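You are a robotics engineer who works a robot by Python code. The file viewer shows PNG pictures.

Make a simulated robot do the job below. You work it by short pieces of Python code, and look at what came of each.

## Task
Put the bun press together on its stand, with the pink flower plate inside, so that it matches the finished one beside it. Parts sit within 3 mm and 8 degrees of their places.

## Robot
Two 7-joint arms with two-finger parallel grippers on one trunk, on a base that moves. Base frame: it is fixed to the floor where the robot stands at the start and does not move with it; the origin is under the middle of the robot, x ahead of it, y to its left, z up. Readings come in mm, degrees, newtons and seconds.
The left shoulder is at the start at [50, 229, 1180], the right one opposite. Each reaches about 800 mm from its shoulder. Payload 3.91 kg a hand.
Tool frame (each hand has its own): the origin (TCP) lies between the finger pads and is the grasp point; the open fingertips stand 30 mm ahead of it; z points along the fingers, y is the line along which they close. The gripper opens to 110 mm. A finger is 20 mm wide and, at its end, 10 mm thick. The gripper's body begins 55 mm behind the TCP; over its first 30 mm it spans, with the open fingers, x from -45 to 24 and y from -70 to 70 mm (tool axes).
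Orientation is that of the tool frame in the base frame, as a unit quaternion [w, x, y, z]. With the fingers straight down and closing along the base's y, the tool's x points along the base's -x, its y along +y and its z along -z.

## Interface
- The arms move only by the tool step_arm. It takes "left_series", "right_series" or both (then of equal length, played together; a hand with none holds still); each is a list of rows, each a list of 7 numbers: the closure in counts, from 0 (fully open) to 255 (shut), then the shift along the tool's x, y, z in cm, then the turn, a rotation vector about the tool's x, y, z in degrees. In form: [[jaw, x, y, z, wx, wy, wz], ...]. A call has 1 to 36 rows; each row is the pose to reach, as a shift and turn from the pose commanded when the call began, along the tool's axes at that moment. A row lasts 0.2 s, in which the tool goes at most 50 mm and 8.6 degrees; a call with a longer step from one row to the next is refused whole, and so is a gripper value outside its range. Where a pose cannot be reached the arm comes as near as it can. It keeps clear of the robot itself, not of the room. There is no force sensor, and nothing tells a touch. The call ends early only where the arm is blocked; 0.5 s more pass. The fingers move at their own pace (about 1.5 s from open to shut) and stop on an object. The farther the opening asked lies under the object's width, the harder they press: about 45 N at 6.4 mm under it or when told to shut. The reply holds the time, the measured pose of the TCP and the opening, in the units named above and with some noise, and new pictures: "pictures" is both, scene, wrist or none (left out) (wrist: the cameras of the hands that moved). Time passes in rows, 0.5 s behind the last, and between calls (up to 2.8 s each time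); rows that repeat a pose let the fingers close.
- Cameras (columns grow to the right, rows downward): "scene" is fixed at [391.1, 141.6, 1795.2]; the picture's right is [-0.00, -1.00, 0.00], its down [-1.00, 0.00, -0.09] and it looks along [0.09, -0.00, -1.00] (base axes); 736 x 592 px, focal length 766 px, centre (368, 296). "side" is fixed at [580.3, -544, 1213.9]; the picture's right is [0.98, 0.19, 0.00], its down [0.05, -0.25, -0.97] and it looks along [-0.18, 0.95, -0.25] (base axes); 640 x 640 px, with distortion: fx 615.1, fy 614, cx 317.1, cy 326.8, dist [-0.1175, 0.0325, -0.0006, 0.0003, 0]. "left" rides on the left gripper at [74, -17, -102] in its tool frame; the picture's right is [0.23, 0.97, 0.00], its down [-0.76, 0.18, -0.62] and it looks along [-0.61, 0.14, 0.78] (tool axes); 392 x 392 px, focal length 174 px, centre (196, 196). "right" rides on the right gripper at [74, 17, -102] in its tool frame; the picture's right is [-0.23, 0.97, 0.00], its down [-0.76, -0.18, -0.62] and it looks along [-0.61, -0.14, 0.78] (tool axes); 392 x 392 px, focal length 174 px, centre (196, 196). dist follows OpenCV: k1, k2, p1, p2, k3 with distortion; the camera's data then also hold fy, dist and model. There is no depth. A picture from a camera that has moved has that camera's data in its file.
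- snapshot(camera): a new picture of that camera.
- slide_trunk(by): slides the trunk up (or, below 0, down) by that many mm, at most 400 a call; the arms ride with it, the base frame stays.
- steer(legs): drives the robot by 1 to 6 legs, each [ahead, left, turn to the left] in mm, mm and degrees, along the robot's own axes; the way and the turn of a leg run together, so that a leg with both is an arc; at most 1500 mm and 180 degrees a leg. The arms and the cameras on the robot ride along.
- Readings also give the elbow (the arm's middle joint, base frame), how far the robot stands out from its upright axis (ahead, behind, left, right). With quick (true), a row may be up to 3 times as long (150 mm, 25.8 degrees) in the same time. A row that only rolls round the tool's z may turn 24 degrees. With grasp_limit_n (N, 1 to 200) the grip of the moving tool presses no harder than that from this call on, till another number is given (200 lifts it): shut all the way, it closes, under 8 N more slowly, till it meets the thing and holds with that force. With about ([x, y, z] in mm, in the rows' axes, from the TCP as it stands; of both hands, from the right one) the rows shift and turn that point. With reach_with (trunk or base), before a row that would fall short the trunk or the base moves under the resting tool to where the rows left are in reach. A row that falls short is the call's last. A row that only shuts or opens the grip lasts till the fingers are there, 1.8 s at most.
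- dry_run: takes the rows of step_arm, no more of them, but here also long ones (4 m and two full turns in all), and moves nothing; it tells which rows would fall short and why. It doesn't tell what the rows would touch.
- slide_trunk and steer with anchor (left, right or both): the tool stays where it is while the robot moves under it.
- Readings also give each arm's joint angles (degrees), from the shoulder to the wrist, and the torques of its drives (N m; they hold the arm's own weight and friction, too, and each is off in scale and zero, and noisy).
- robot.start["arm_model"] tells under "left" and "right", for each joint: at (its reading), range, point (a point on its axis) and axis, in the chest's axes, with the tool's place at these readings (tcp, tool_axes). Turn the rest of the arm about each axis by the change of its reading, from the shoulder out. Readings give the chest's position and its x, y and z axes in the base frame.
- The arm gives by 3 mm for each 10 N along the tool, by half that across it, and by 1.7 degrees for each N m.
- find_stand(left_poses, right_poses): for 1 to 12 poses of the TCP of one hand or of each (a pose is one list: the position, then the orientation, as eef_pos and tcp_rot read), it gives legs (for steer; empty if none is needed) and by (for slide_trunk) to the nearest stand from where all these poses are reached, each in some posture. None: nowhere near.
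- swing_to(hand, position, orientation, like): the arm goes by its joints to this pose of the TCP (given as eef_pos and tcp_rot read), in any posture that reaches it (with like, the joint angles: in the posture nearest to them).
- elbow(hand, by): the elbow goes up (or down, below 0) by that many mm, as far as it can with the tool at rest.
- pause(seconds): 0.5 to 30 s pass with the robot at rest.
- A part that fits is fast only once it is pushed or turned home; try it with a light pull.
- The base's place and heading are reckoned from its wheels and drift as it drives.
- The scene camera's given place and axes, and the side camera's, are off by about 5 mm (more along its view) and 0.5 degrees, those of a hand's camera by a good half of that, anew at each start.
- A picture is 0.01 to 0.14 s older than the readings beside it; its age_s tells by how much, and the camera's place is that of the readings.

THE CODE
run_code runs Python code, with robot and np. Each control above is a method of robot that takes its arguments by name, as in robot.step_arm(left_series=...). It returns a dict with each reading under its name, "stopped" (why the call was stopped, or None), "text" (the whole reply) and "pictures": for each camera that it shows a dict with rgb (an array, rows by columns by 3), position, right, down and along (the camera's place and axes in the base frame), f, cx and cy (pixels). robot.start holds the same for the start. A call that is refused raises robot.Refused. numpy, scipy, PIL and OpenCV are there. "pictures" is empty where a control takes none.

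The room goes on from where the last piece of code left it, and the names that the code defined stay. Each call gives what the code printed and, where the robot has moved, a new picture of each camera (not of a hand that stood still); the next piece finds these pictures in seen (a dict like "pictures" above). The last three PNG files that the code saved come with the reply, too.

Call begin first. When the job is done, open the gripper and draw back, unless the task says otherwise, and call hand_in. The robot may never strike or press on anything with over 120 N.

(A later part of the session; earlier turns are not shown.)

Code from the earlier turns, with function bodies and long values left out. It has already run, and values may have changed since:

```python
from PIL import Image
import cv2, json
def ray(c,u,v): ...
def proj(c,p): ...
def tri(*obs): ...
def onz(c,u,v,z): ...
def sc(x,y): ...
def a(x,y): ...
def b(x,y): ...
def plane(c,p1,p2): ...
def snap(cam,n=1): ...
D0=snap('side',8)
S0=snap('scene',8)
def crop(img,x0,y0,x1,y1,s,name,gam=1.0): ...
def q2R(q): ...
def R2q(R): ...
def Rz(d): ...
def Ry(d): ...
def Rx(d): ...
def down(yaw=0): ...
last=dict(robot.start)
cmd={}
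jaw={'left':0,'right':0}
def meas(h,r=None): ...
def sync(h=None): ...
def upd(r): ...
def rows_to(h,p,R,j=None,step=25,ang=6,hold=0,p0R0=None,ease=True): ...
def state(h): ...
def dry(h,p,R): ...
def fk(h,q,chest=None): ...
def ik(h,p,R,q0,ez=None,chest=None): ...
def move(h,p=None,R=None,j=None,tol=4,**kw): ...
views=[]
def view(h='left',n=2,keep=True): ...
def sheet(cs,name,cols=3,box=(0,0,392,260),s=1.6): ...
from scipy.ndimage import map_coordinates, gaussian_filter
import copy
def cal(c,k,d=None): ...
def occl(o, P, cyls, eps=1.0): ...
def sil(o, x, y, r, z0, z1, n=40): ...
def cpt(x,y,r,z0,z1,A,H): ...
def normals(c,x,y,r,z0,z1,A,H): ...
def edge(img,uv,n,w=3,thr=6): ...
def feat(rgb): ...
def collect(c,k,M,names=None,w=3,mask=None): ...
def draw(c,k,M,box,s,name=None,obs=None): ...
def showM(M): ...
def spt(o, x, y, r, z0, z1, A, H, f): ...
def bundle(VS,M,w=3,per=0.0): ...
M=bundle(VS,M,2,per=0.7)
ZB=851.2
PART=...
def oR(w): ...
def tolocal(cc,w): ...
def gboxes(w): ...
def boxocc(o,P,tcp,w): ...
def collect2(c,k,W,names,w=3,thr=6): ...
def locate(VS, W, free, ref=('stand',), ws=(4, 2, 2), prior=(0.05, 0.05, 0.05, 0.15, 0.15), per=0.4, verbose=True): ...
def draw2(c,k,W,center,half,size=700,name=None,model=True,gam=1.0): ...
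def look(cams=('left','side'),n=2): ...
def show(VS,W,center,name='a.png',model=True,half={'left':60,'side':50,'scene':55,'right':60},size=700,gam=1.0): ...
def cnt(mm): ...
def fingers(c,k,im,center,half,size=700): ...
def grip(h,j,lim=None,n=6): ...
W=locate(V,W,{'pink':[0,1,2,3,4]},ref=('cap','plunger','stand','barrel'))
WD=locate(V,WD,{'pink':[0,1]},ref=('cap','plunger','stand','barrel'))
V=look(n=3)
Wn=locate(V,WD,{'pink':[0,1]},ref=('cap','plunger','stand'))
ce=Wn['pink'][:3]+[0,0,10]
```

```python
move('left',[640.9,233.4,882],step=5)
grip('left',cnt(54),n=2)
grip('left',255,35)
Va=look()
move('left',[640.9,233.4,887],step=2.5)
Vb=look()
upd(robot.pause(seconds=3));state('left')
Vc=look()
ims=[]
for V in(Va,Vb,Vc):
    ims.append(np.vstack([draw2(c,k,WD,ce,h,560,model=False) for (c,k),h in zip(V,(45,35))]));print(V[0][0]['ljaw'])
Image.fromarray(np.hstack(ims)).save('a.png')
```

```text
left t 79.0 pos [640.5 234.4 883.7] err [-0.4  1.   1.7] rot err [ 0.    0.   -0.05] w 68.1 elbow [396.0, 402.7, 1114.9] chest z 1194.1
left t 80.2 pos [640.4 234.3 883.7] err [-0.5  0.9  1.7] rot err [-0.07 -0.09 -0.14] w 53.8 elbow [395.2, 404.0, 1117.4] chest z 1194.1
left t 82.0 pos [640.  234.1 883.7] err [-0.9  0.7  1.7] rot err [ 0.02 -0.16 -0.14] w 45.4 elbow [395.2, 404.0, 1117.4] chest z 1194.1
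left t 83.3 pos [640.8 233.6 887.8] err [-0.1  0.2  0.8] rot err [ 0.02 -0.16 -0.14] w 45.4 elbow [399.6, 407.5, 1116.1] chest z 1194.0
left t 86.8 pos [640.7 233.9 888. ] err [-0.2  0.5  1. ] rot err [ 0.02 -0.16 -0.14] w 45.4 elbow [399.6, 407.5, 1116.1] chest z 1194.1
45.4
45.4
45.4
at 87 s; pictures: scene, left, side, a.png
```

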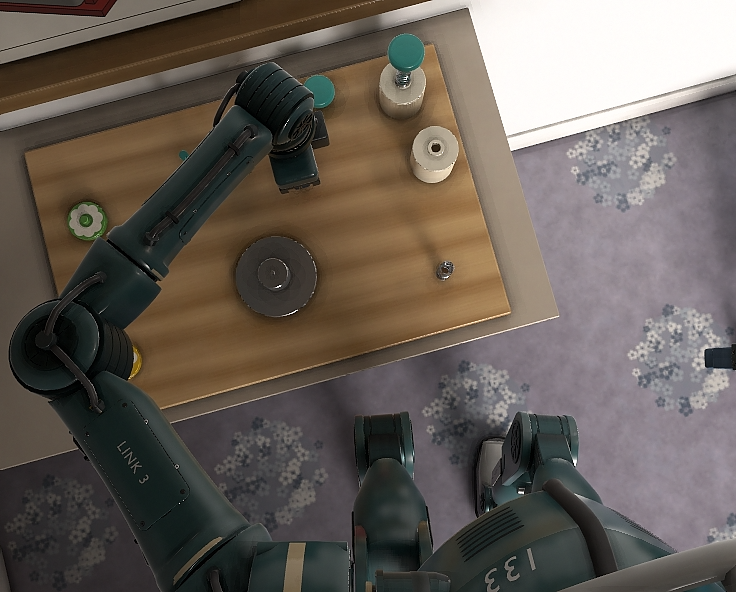

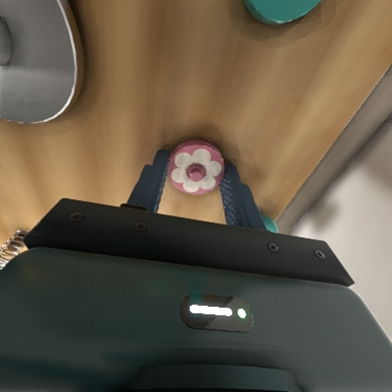

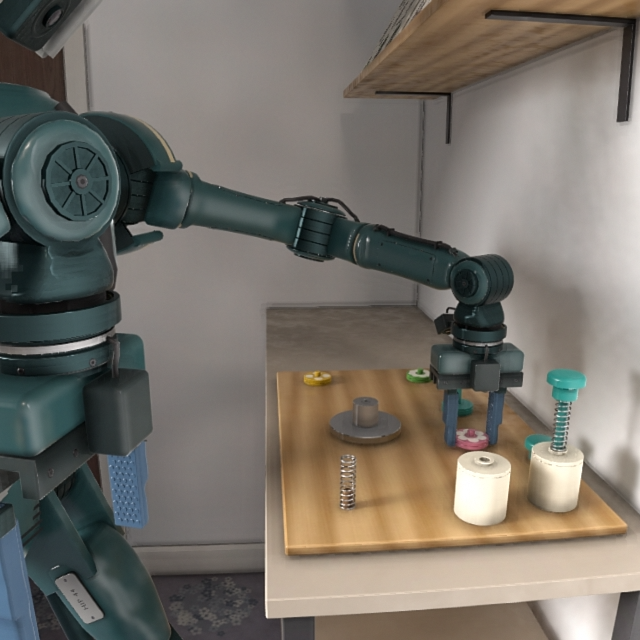

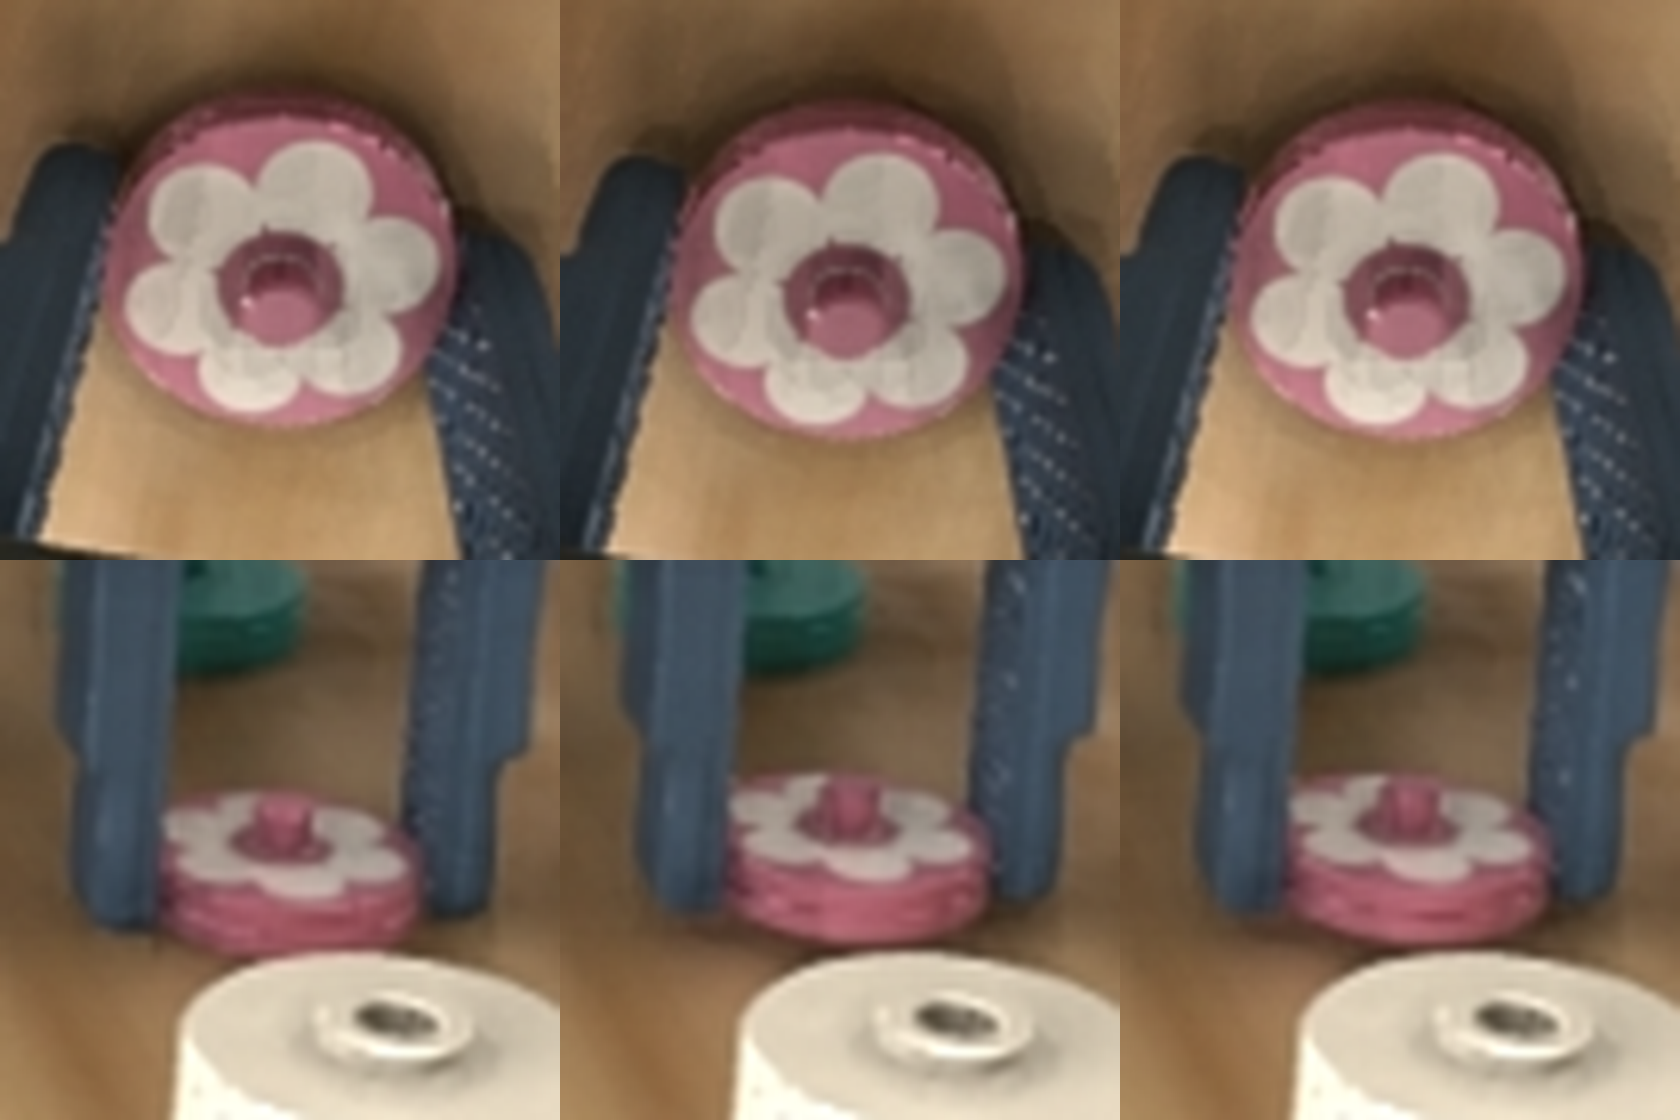

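```python
def flower(c):
    im=c['rgb'][140:200,165:230];r,g,b=im[...,0],im[...,1],im[...,2]
    m=((b/(r+1)>0.72)&(g/(r+1)>0.84)&(r>90)).astype(np.uint8)
    n,l,st,ce_=cv2.connectedComponentsWithStats(m);k=1+st[1:,4].argmax();ys,xs=np.nonzero(l==k)
    z=(xs-xs.mean())+1j*(ys-ys.mean())
    return round(xs.mean()+165.5,2),round(ys.mean()+140.5,2),len(xs),round(np.degrees(np.angle((z**6).sum()))/6,1)
for V in(Va,Vb,Vc):print(flower(V[0][0]))
for z in(892,900,910):
    move('left',[640.9,233.4,z],step=2.5);V=look(('left',),1);print(flower(V[0][0]))
V=look()
W=copy.deepcopy(WD);W['pink'][:3]=meas('left')[0]+[0,0,ZB-883.7]
W=locate(V,W,{'pink':[0,1,2,3,4]},ref=('cap','plunger','stand','barrel'));show(V,W,W['pink'][:3]+[0,0,10],half={'left':45,'side':35})
print('true tcp',meas('left')[0]+V[0][0]['dp'])
```

```text
(np.float64(196.15), np.float64(170.38), 1147, np.float64(-13.2))
(np.float64(196.08), np.float64(170.38), 1155, np.float64(-12.9))
(np.float64(196.01), np.float64(170.38), 1160, np.float64(-13.0))
left t 88.0 pos [640.9 234.2 893.4] err [0.  0.8 1.4] rot err [ 0.02 -0.16 -0.05] w 45.4 elbow [397.0, 404.8, 1123.3] chest z 1194.1
(np.float64(196.01), np.float64(170.39), 1158, np.float64(-13.1))
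left t 89.6 pos [641.  232.6 900.3] err [ 0.1 -0.8  0.3] rot err [ 0.02 -0.16 -0.14] w 45.4 elbow [397.8, 406.7, 1120.7] chest z 1194.1
(np.float64(196.03), np.float64(170.42), 1156, np.float64(-13.0))
left t 91.2 pos [641.8 233.3 908.2] err [ 0.9 -0.1 -1.8] rot err [ 0.02 -0.16 -0.14] w 45.4 elbow [397.7, 408.5, 1128.0] chest z 1194.1
(np.float64(196.0), np.float64(170.38), 1164, np.float64(-13.0))
pink [641.01 234.1  875.78   2.01   2.83] sd [0.18, 0.17, 0.12, 0.36, 0.65]
 dp [array([0. , 0.5, 1.4])]  res [('le', 'pink', 0, 35, 0.36), ('si', 'pink', 0, 29, 0.11)]
true tcp [641.82649913 233.73754316 909.49363352]
at 92 s; pictures: scene, left, side, a.png
```

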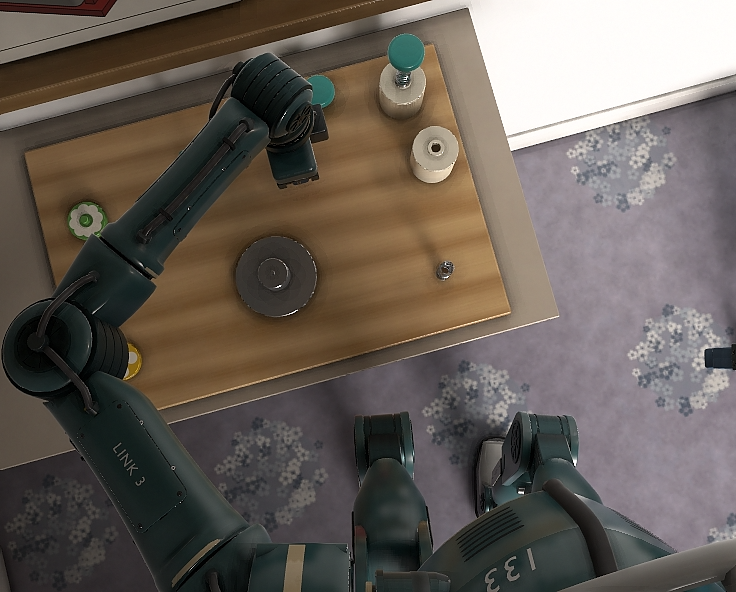

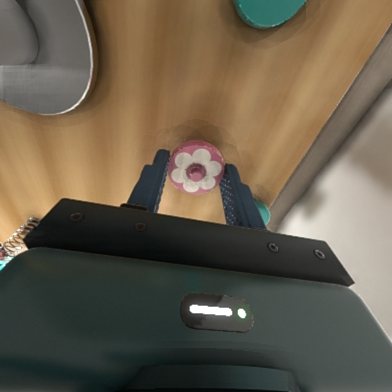

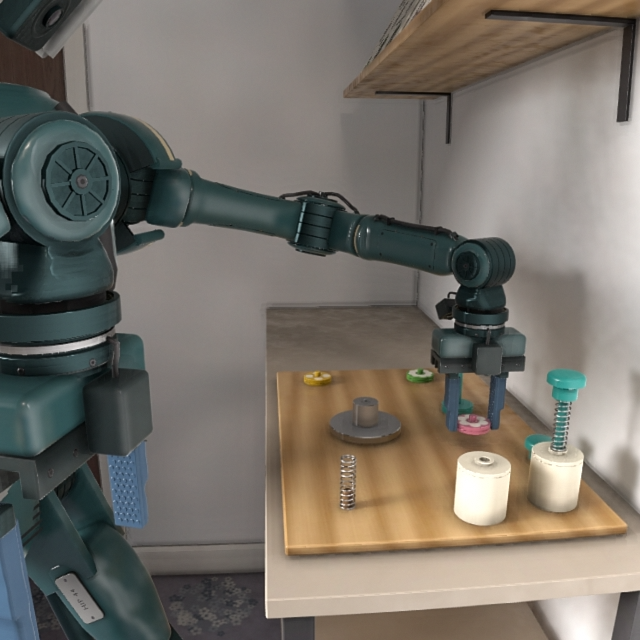

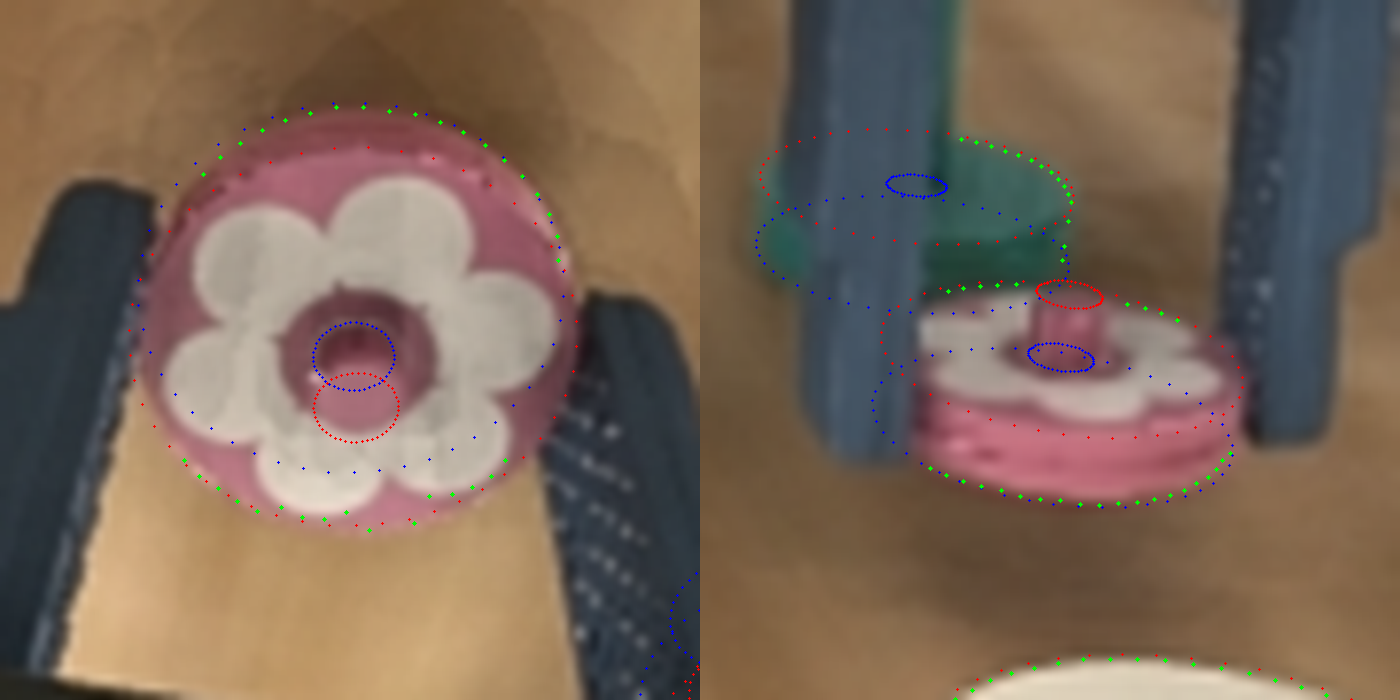

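```python
sx,sy=WD['stand'][:2]
move('left',[640.9,233.4,943],step=6)
move('left',[sx,sy,943],step=10)
V=look();print(flower(V[0][0]))
def held(V,nm,off,free=(0,1,2),ref=('stand',),**kw):
    W=copy.deepcopy(WD);W[nm]=np.array(list(meas('left')[0]+off)+[0,0])
    W=locate(V,W,{nm:list(free)},ref=ref,**kw)
    tp=meas('left')[0]+V[0][0]['dp']
    print(' rel stand',(W[nm][:3]-WD['stand'][:3]).round(2),'rel true tcp',(W[nm][:3]-tp).round(2),'cmd',cmd['left'][0].round(1))
    return W
W=held(V,'pink',[0,0,-33.5]);show(V,W,W['pink'][:3]+[0,0,-10],'a.png',half={'left':62,'side':45})
move('left',[sx,sy,943],down(15),ang=5)
V=look();print(flower(V[0][0]))
W=held(V,'pink',[0,0,-33.5]);show(V,W,W['pink'][:3]+[0,0,-10],'b.png',half={'left':62,'side':45})
```

```text
left t 93.9 pos [639.8 234.4 942.6] err [-1.1  1.  -0.4] rot err [ 0.02 -0.16 -0.14] w 45.4 elbow [399.3, 410.9, 1137.3] chest z 1194.1
left t 97.3 pos [497.5 255.8 942.4] err [ 0.4 -0.2 -0.6] rot err [ 0.11 -0.23  0.11] w 45.4 elbow [304.8, 485.8, 1148.7] chest z 1190.6
(np.float64(195.94), np.float64(170.41), 1154, np.float64(-12.8))
pink [496.3  256.04 908.07   0.     0.  ] sd [0.16, 0.18, 0.15]
 dp [array([ 0.4,  0.4, -0.5])]  res [('le', 'pink', 0, 39, 0.21), ('si', 'pink', 0, 37, 0.27)]
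 rel stand [-0.85  0.07 56.87] rel true tcp [ -1.8   -0.11 -33.66] cmd [497.1 256.  943. ]
left t 101.7 pos [497.1 256.8 943.8] err [-0.   0.8  0.8] rot err [0.1  0.13 0.17] w 45.4 elbow [299.1, 484.0, 1141.1] chest z 1194.7
(np.float64(196.01), np.float64(170.32), 1131, np.float64(-12.6))
pink [496.97 256.56 908.69   0.     0.  ] sd [0.13, 0.21, 0.21]
 dp [array([ 0. , -1.2,  0.3])]  res [('le', 'pink', 0, 35, 0.41), ('si', 'pink', 0, 34, 0.31)]
 rel stand [-0.17  0.59 57.49] rel true tcp [ -0.14   0.99 -35.46] cmd [497.1 256.  943. ]
at 102 s; pictures: scene, left, side, a.png, b.png
```

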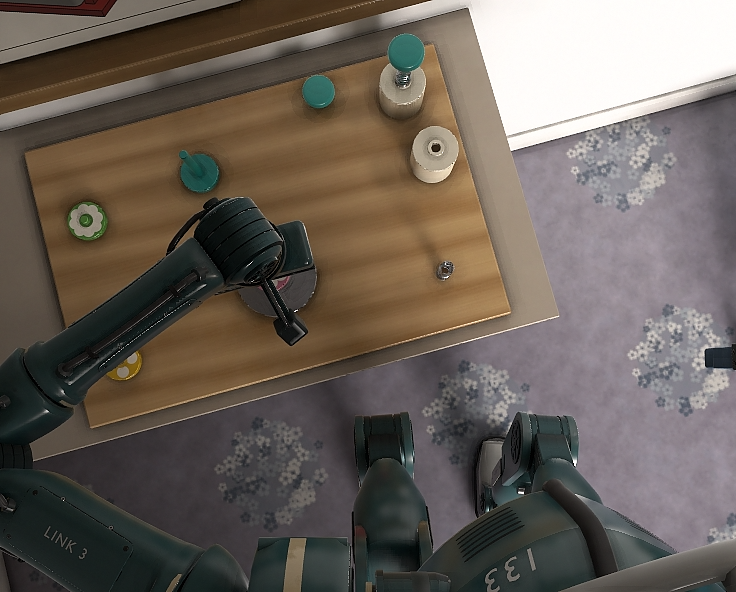

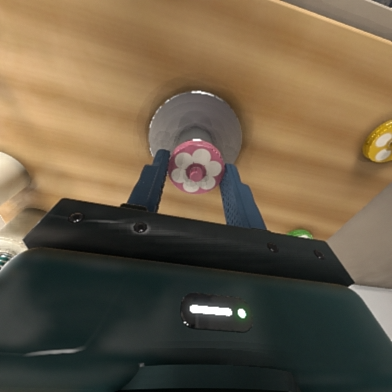

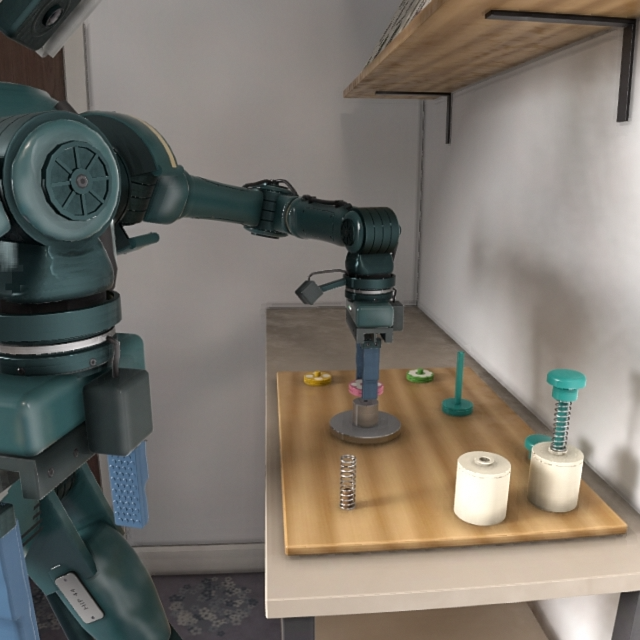

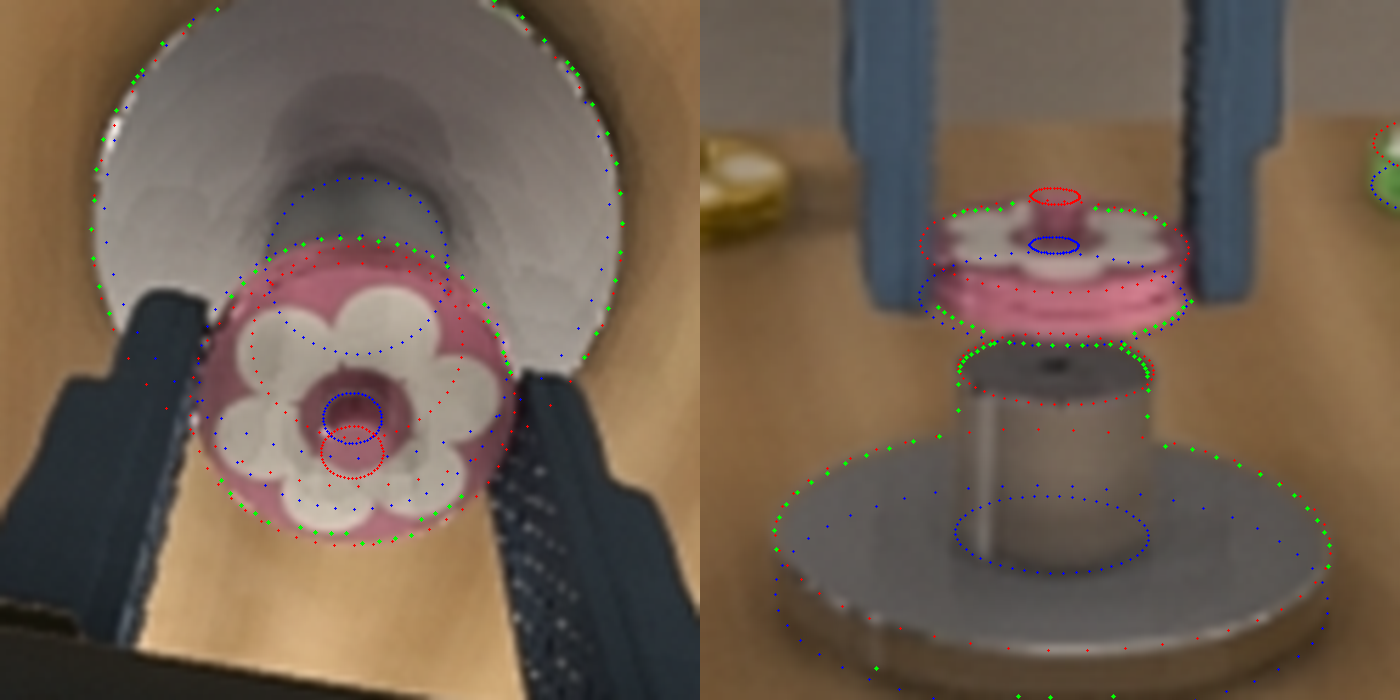

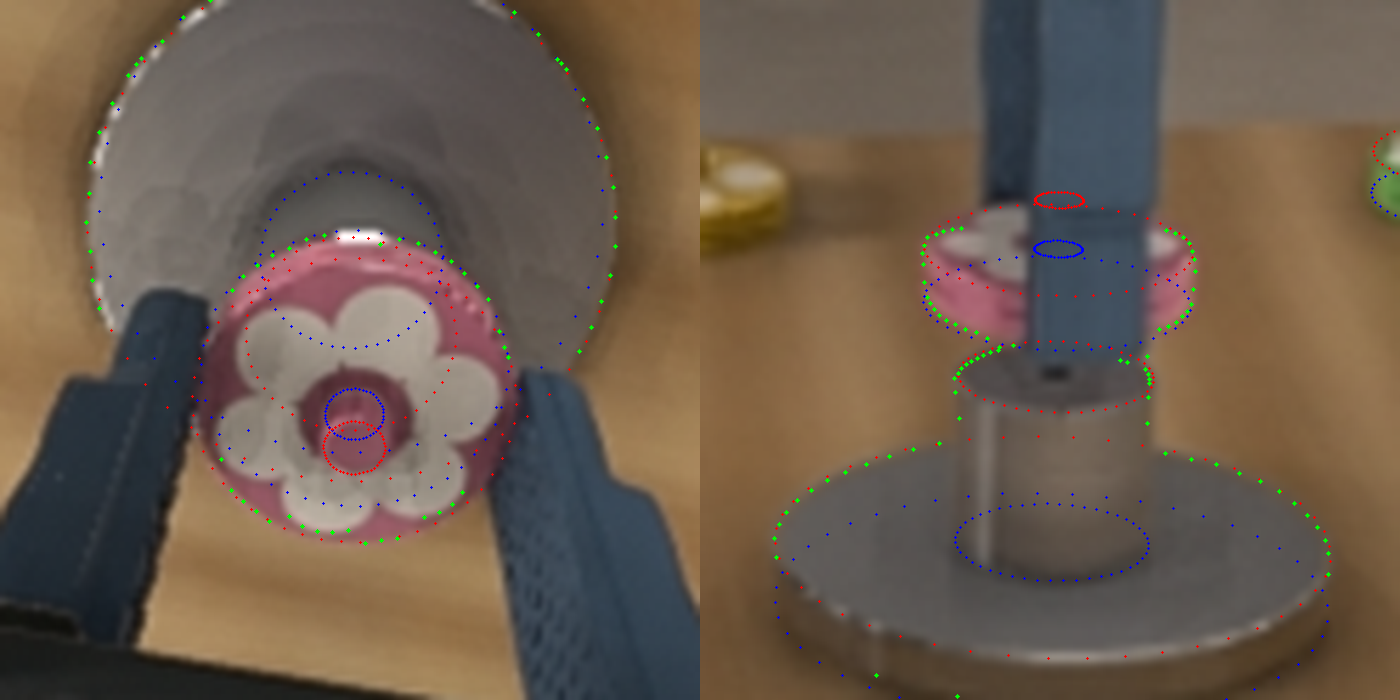

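```python
def cue(nm,p):
    p=p+6;r,g,b=p[...,0],p[...,1],p[...,2];s=(r+g+b)/3
    if nm=='pink': return (0.5*r+b-1.5*g)/s*100
    if nm in('plunger','cap'): return (g-r)/s*80
    if nm=='stand': return (b-r)/s*100
    if nm=='barrel': return np.log(b)*60
    return None
def edge2(nm,rgb,uv,n,w=3,thr=4):
    s=np.arange(-w-3,w+3.01,0.25);t=np.stack([-n[:,1],n[:,0]],-1);pr=0
    for k in(-0.7,0,0.7):
        p=uv[:,None,:]+s[None,:,None]*n[:,None,:]+k*t[:,None,:]-0.5
        pr=pr+np.stack([map_coordinates(rgb[...,i],[p[...,1],p[...,0]],order=1,mode='nearest') for i in range(3)],-1)/3
    f=cue(nm,pr);g=(f[:,:-8]-f[:,8:])/2;ss=s[4:-4];g=np.where(np.abs(ss)<=w,g,-1e3)
    i=g.argmax(1);off=np.zeros(len(uv));ok=np.zeros(len(uv),bool)
    for k in range(len(uv)):
        if abs(ss[i[k]])<w and g[k,i[k]]>thr:
            m=(np.abs(ss-ss[i[k]])<=1.25);wv=np.maximum(g[k]-0.6*g[k,i[k]],0)*m
            e=(wv*ss).sum()/wv.sum()
            if nm!='stand':
                j=i[k]+4;ci,co=pr[k,j-6],pr[k,j+6];d=ci-co
                if nm!='barrel':
                    mid=(ci+co)/np.linalg.norm(ci+co);d2=d-0.6*(d@mid)*mid
                else:d2=d
                a=((pr[k,j-6:j+7]-co)@d2/(d@d2)).clip(-.1,1.1);e=s[j-6]+np.trapezoid(a,dx=0.25)
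            off[k]=e;ok[k]=True
    return uv+off[:,None]*n,ok
def collect2(c,k,W,names,w=3,thr=4):
    cc=cal(c,k);cc['position']=cc['position']+c.get('dp',0);F=feat(c['rgb']);obs=[];h,wd=F.shape[:2]
    for nm in names:
        lc=tolocal(cc,W[nm]);o=lc['position'];cyls,f=PART[nm]
        for i,cy in enumerate(cyls):
            A,H=sil(o,0,0,*cy,n=56 if cy[0]>9 else 10)
            if nm=='stand':
                kp=H>0 if i==0 else H==1
                A,H=A[kp],H[kp]
                if i==0 and k!='side':
                    A=np.linspace(0,2*np.pi,72,endpoint=False);H=np.ones(72)
            Pl=spt(o,0,0,*cy,A,H,f)
            if nm=='stand' and i==0 and k!='side': Pl=cpt(0,0,*cy,A,H)
            if len(A)<2 or ((Pl-o)@lc['along']).min()<30: continue
            _,n=normals(lc,0,0,*cy,A,H);uv=proj(lc,Pl)
            inw=proj(lc,cpt(0,0,cy[0]-1,cy[1]+1,cy[2]-1,A,H)) if not(nm=='stand' and i==0) else proj(lc,cpt(0,0,cy[0]-1,cy[1],cy[2],A,H))
            n*=np.sign(((proj(lc,cpt(0,0,*cy,A,H))-inw)*n).sum(1))[:,None]
            ok=(uv[:,0]>8)&(uv[:,0]<wd-8)&(uv[:,1]>8)&(uv[:,1]<h-8)
            Pw=Pl@oR(W[nm]).T+W[nm][:3]
            if 'ltcp' in c: ok&=~boxocc(cc['position'],Pw,c['ltcp'],c['ljaw'])
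            if k=='right': ok&=~boxocc(cc['position'],Pw,c['tcp'],c['jaw'])
            for n2 in W:
                R2=oR(W[n2]);o2=R2.T@(cc['position']-W[n2][:3]);P2=(Pw-W[n2][:3])@R2
                cs=[(0,0,*c2) for j,c2 in enumerate(PART[n2][0]) if (n2,j)!=(nm,i)]
                ok&=~occl(o2,P2,cs,eps=1.5 if n2!=nm else 0.5)
                if (n2==nm and (i>0 or nm=='cap')) or {n2,nm}=={'cap','plunger'}: ok&=~occl(o2,o2+(P2-o2)*1.6,cs,eps=1.5)
            if ok.sum()<2: continue
            e,k2=edge2(nm,c['rgb'],uv[ok],n[ok],w,thr) if cue(nm,np.ones(3)) is not None else edge(F,uv[ok],n[ok],w,6)
            if k2.sum()>=2: obs.append((nm,i,A[ok][k2],H[ok][k2],e[k2],n[ok][k2]))
    return obs
_spt=spt
def spt(o,x,y,r,z0,z1,A,H,f):
    if r>45: return cpt(x,y,r-0.2,z0,z1-0.4,A,H)
    return _spt(o,x,y,r,z0,z1,A,H,f)
for v in views: v['ltcp']=v['tcp'];v['ljaw']=v['jaw']
W0=copy.deepcopy(WD);W0['pink'][:2]=M['pink'][:2]
VS=[(v,'left') for v in views[:15]]+[(D0,'side'),(S0,'scene')]
Wn=locate(VS,W0,{k:[0,1] for k in('stand','pink','plunger','cap','barrel')},ref=('green',),ws=(2,2))
for k in('stand','plunger','cap','barrel'):print(k,(Wn[k]-WD[k]).round(2))
for (c,k) in VS[-2:]: locate([(c,k)],W0,{'stand':[0,1] if k=='scene' else [0,2]},ref=())
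W=held(V,'pink',[0,0,-33.5]);show(V,W,W['pink'][:3]+[0,0,-10],'b.png',half={'left':62,'side':45})
```

```text
stand [497.71 255.62 851.2    0.     0.  ] sd [0.05, 0.06]
pink [640.86 231.98 851.2    0.     0.  ] sd [0.05, 0.05]
plunger [627.19 353.58 851.2    0.     0.  ] sd [0.04, 0.05]
cap [727.28 204.54 851.2    0.     0.  ] sd [0.06, 0.06]
barrel [643.95  62.46 851.2    0.     0.  ] sd [0.04, 0.06]
 dp [array([ 0.4,  0.9, -0.8]), array([ 1.3, -0. , -2.8]), array([-0.1, -0.6, -1. ]), array([1. , 0.6, 0. ]), array([ 0. ,  0.5, -0.5]), array([ 0.4, -0.2, -1. ]), array([-1. ,  0.3, -0.9]), array([ 0.2, -0.4,  0.2]), array([0.2, 0.8, 1.4]), array([-0.4, -0.2,  0.7]), array([-0.7,  0.3, -0.2]), array([ 0.2, -0.5, -0.1]), array([ 0.3, -0.2,  1.7]), array([ 0.7,  0.2, -0.3]), array([-0.9, -0.2, -0.5])]  res [('le', 'stan', 0, 72, 0.35), ('le', 'pink', 0, 60, 0.16), ('le', 'plun', 0, 56, 0.18), ('le', 'plun', 1, 2, 0.41), ('le', 'barr', 0, 48, 0.38), ('le', 'stan', 0, 72, 0.2), ('le', 'pink', 0, 29, 0.29), ('le', 'plun', 0, 16, 0.21), ('le', 'barr', 0, 17, 0.53), ('le', 'stan', 0, 72, 0.46)]
stand [ 0.56 -0.35  0.    0.    0.  ]
plunger [-0.15 -0.04  0.    0.    0.  ]
cap [-0.24  0.19  0.    0.    0.  ]
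barrel [-0.01  0.01  0.    0.    0.  ]
stand [496.88 255.97 851.21   0.     0.  ] sd [0.12, 0.1]
 dp []  res [('si', 'stan', 0, 24, 0.1), ('si', 'stan', 1, 29, 0.05)]
stand [496.65 255.6  851.2    0.     0.  ] sd [0.13, 0.15]
 dp []  res [('sc', 'stan', 0, 72, 0.46)]
pink [497.29 257.26 909.12   0.     0.  ] sd [0.12, 0.16, 0.18]
 dp [array([ 0.8, -0.7, -1. ])]  res [('le', 'pink', 0, 40, 0.2), ('si', 'pink', 0, 33, 0.14)]
 rel stand [ 0.14  1.29 57.92] rel true tcp [ -0.63   1.11 -33.63] cmd [497.1 256.  943. ]
at 102 s; pictures: b.png
```

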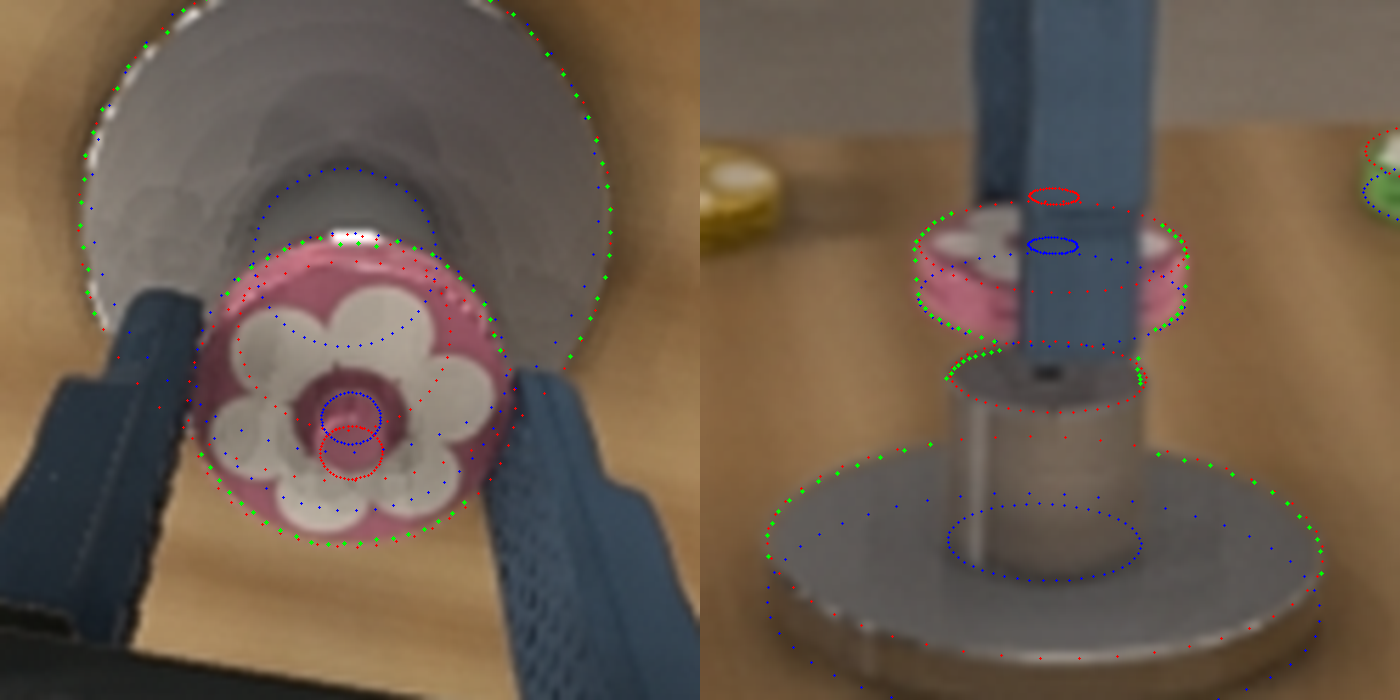

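```python
def spt(o,x,y,r,z0,z1,A,H,f):
    if r>45: return cpt(x,y,r-0.5,z0,z1-0.4,A,H)
    return _spt(o,x,y,r,z0,z1,A,H,f)
WD['stand'][:2]=[496.95,255.8]
move('left',[496.7,254.9,935],step=3)
V=look(n=3);print(flower(V[0][0]))
W=held(V,'pink',[0,0,-33.7]);show(V,W,W['pink'][:3]+[0,0,-10],'b.png',half={'left':62,'side':45})
```

```text
left t 103.0 pos [496.6 255.2 936.6] err [-0.1  0.3  1.6] rot err [0.1  0.13 0.06] w 45.4 elbow [303.5, 483.4, 1137.9] chest z 1194.7
(np.float64(195.98), np.float64(170.33), 1134, np.float64(-12.5))
pink [497.31 255.46 902.81   0.     0.  ] sd [0.1, 0.16, 0.17]
 dp [array([ 1.1,  0.7, -1.3])]  res [('le', 'pink', 0, 40, 0.15), ('si', 'pink', 0, 34, 0.12)]
 rel stand [ 0.36 -0.34 51.61] rel true tcp [ -0.18  -0.38 -32.46] cmd [496.7 254.9 935. ]
at 104 s; pictures: scene, left, side, b.png
```

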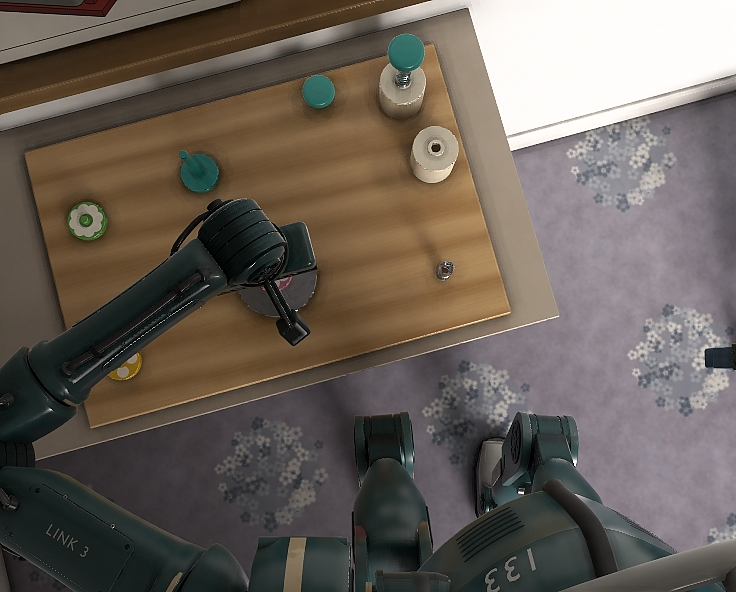

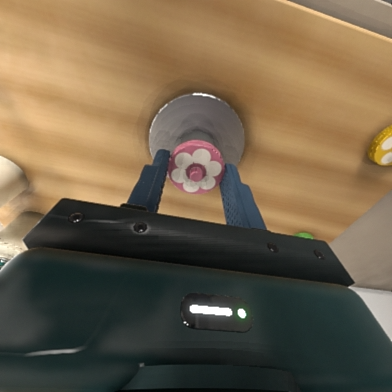

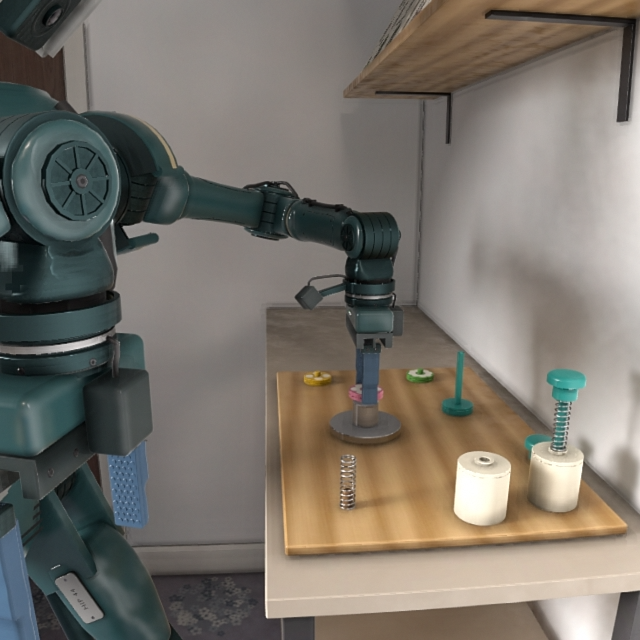

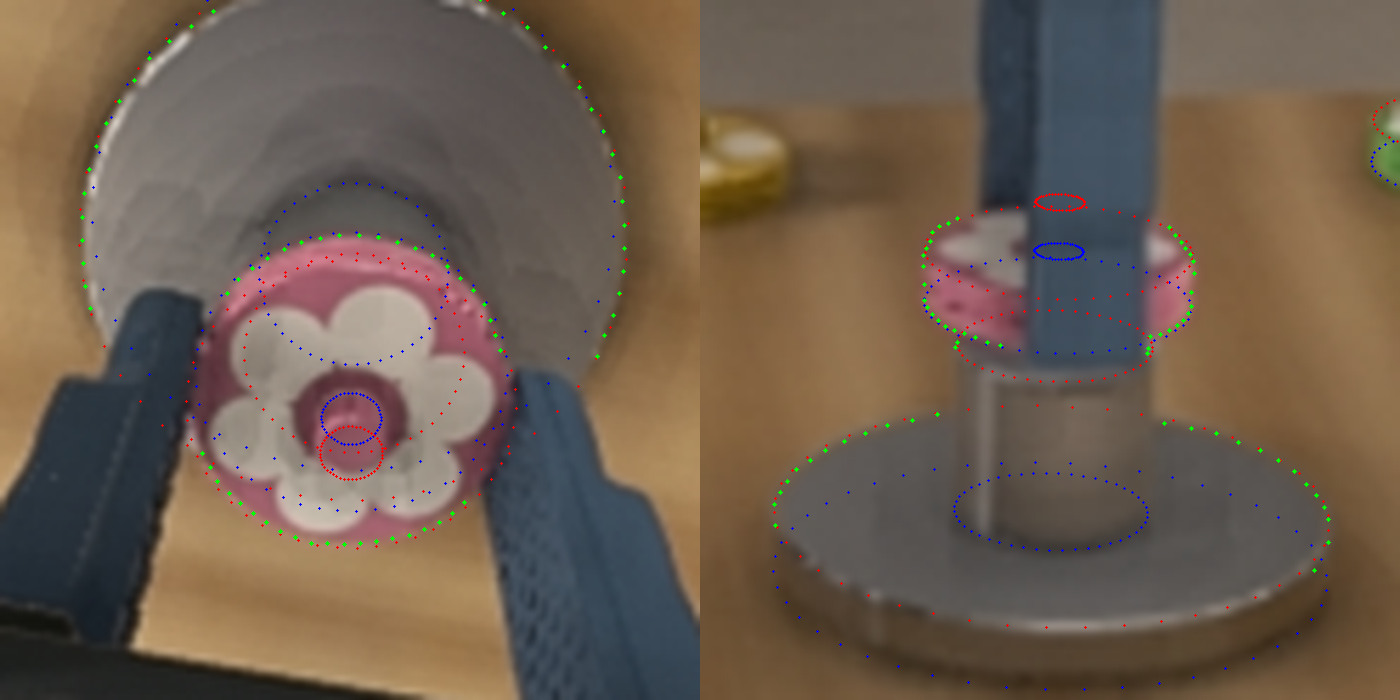

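```python
move('left',[496.4,255.1,931],step=2)
V=look(n=2);print(flower(V[0][0]))
W=held(V,'pink',[0,0,-33.7])
e=W['pink'][:2]-WD['stand'][:2]
if np.linalg.norm(e)<0.9:
    move('left',[496.4,255.1,927.3],step=1.3)
    V=look(n=2);print(flower(V[0][0]))
    W=held(V,'pink',[0,0,-33.7])
show(V,W,W['pink'][:3]+[0,0,-10],'b.png',half={'left':62,'side':45})
```

```text
left t 104.4 pos [497.1 255.6 932.1] err [0.7 0.5 1.1] rot err [0.1  0.13 0.06] w 45.4 elbow [303.7, 482.6, 1136.0] chest z 1194.7
(np.float64(196.02), np.float64(170.32), 1137, np.float64(-12.6))
pink [497.36 255.42 898.24   0.     0.  ] sd [0.11, 0.17, 0.17]
 dp [array([ 2.1,  0.4, -0.4])]  res [('le', 'pink', 0, 40, 0.15), ('si', 'pink', 0, 33, 0.14)]
 rel stand [ 0.41 -0.38 47.04] rel true tcp [ -1.79  -0.55 -33.46] cmd [496.4 255.1 931. ]
left t 105.8 pos [498.2 255.6 928.3] err [1.8 0.5 1. ] rot err [0.21 0.14 0.06] w 45.4 elbow [301.2, 484.7, 1136.7] chest z 1194.7
(np.float64(196.01), np.float64(170.29), 1131, np.float64(-12.7))
pink [496.93 255.9  894.82   0.     0.  ] sd [0.11, 0.16, 0.17]
 dp [array([ 0.8,  0.7, -1.8])]  res [('le', 'pink', 0, 39, 0.16), ('si', 'pink', 0, 33, 0.11)]
 rel stand [-2.000e-02  1.000e-01  4.362e+01] rel true tcp [ -2.11  -0.38 -31.68] cmd [496.4 255.1 927.3]
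at 106 s; pictures: scene, left, side, b.png
```

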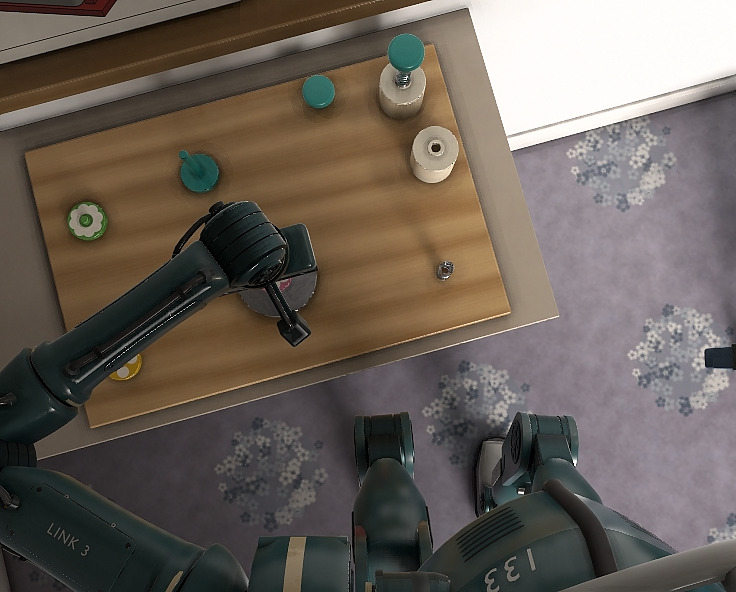

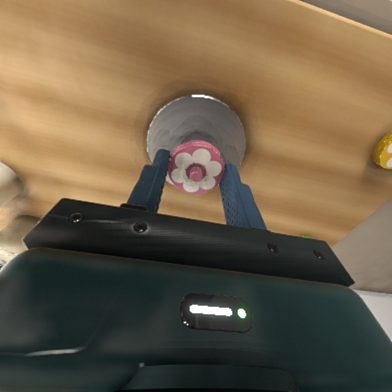

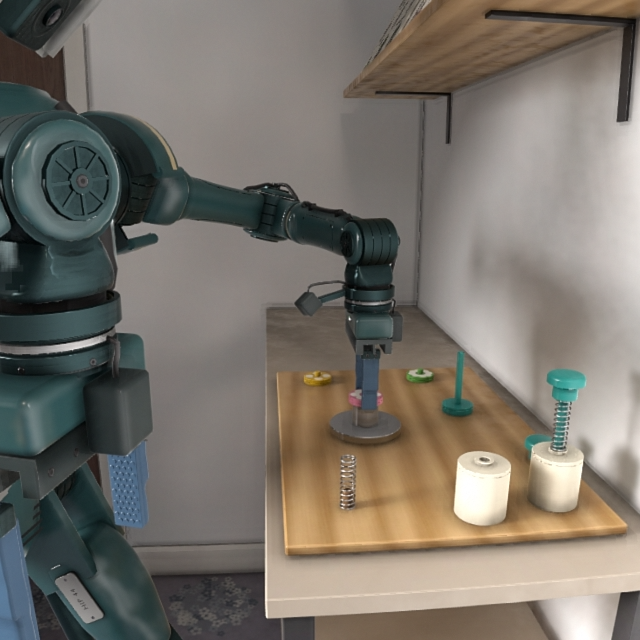

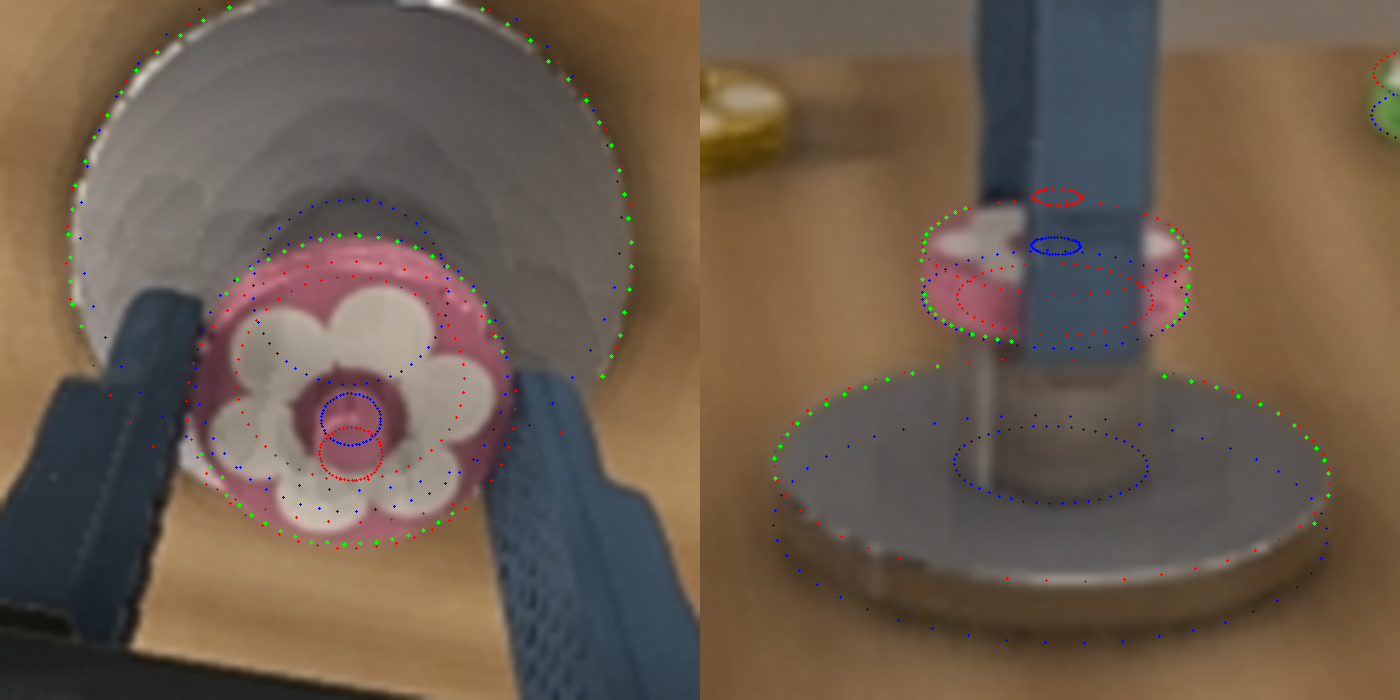

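```python
np.set_printoptions(suppress=True)
move('left',[496.4,255.1,926.2],step=1.3)
V=look(n=2);print(flower(V[0][0]));W=held(V,'pink',[0,0,-33])
grip('left',cnt(66),n=4)
move('left',[496.4,255.1,960],step=8)
move('left',[496.4,255.1,1020],step=20)
V=look(n=2);WD['pink']=W['pink'].copy()
W=locate(V,WD,{'pink':[0,1,2]});print(W['pink']-WD['stand'])
move('left',[627.2,353.6,1020],step=25)
V2=look(('left','side','scene'),n=3)
W=locate(V2,WD,{'pink':[0,1,2,3,4],'stand':[0,1],'plunger':[0,1]},ref=('cap','green'));print(W['pink']-W['stand'])
show(V2[1:],W,W['pink'][:3]+[0,0,-10],'b.png',half={'scene':50,'side':45})
```

```text
left t 106.8 pos [498.2 255.6 928.3] err [1.8 0.5 2.1] rot err [ 0.36 -0.07  0.17] w 45.4 elbow [301.2, 484.7, 1136.7] chest z 1194.8
(np.float64(195.97), np.float64(170.32), 1136, np.float64(-12.6))
pink [496.89 255.91 894.84   0.     0.  ] sd [0.11, 0.16, 0.16]
 dp [array([ 0.8,  0.7, -1.7])]  res [('le', 'pink', 0, 40, 0.16), ('si', 'pink', 0, 33, 0.11)]
 rel stand [-0.06  0.11 43.64] rel true tcp [ -2.1   -0.37 -31.77] cmd [496.4 255.1 926.2]
left t 108.7 pos [496.1 254.8 927.2] err [-0.3 -0.3  1. ] rot err [ 0.36 -0.07  0.29] w 65.9 elbow [303.4, 481.6, 1137.5] chest z 1194.7
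left t 110.2 pos [495.4 255.9 959.2] err [-1.   0.8 -0.8] rot err [ 0.36 -0.07  0.29] w 65.9 elbow [301.3, 485.5, 1150.6] chest z 1196.0
left t 111.2 pos [ 494.9  256.5 1023.3] err [-1.5  1.4  3.3] rot err [ 0.36 -0.07  0.29] w 65.9 elbow [305.4, 487.5, 1164.7] chest z 1196.0
pink [496.88 255.55 894.95   0.     0.  ] sd [0.1, 0.14, 0.12]
 dp [array([ 1. ,  0.5, -4. ])]  res [('le', 'pink', 0, 60, 0.13), ('si', 'pink', 0, 56, 0.16)]
[-0.06595323 -0.24551603 43.74705611  0.          0.        ]
left t 113.8 pos [ 624.7  353.9 1019.5] err [-2.5  0.3 -0.5] rot err [ 0.36 -0.07  0.29] w 65.9 elbow [347.0, 461.3, 1164.1] chest z 1192.9
pink [496.74 255.46 895.1    0.9    0.2 ] sd [0.08, 0.1, 0.11, 0.36, 0.44]
stand [497.27 255.88 851.2    0.     0.  ] sd [0.11, 0.15]
plunger [627.25 353.64 851.2    0.     0.  ] sd [0.06, 0.08]
 dp [array([-1.1, -1. ,  1.2])]  res [('le', 'stan', 0, 10, 1.22), ('le', 'plun', 0, 55, 0.14), ('le', 'plun', 1, 11, 0.09), ('si', 'pink', 0, 56, 0.13), ('si', 'stan', 0, 24, 0.14), ('si', 'plun', 0, 56, 0.21), ('si', 'plun', 1, 33, 0.13), ('sc', 'pink', 0, 60, 0.12), ('sc', 'stan', 0, 72, 0.65), ('sc', 'plun', 0, 44, 0.14)]
[-0.53310892 -0.42198666 43.89729525  0.89901783  0.20421537]
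at 114 s; pictures: scene, left, side, b.png
```

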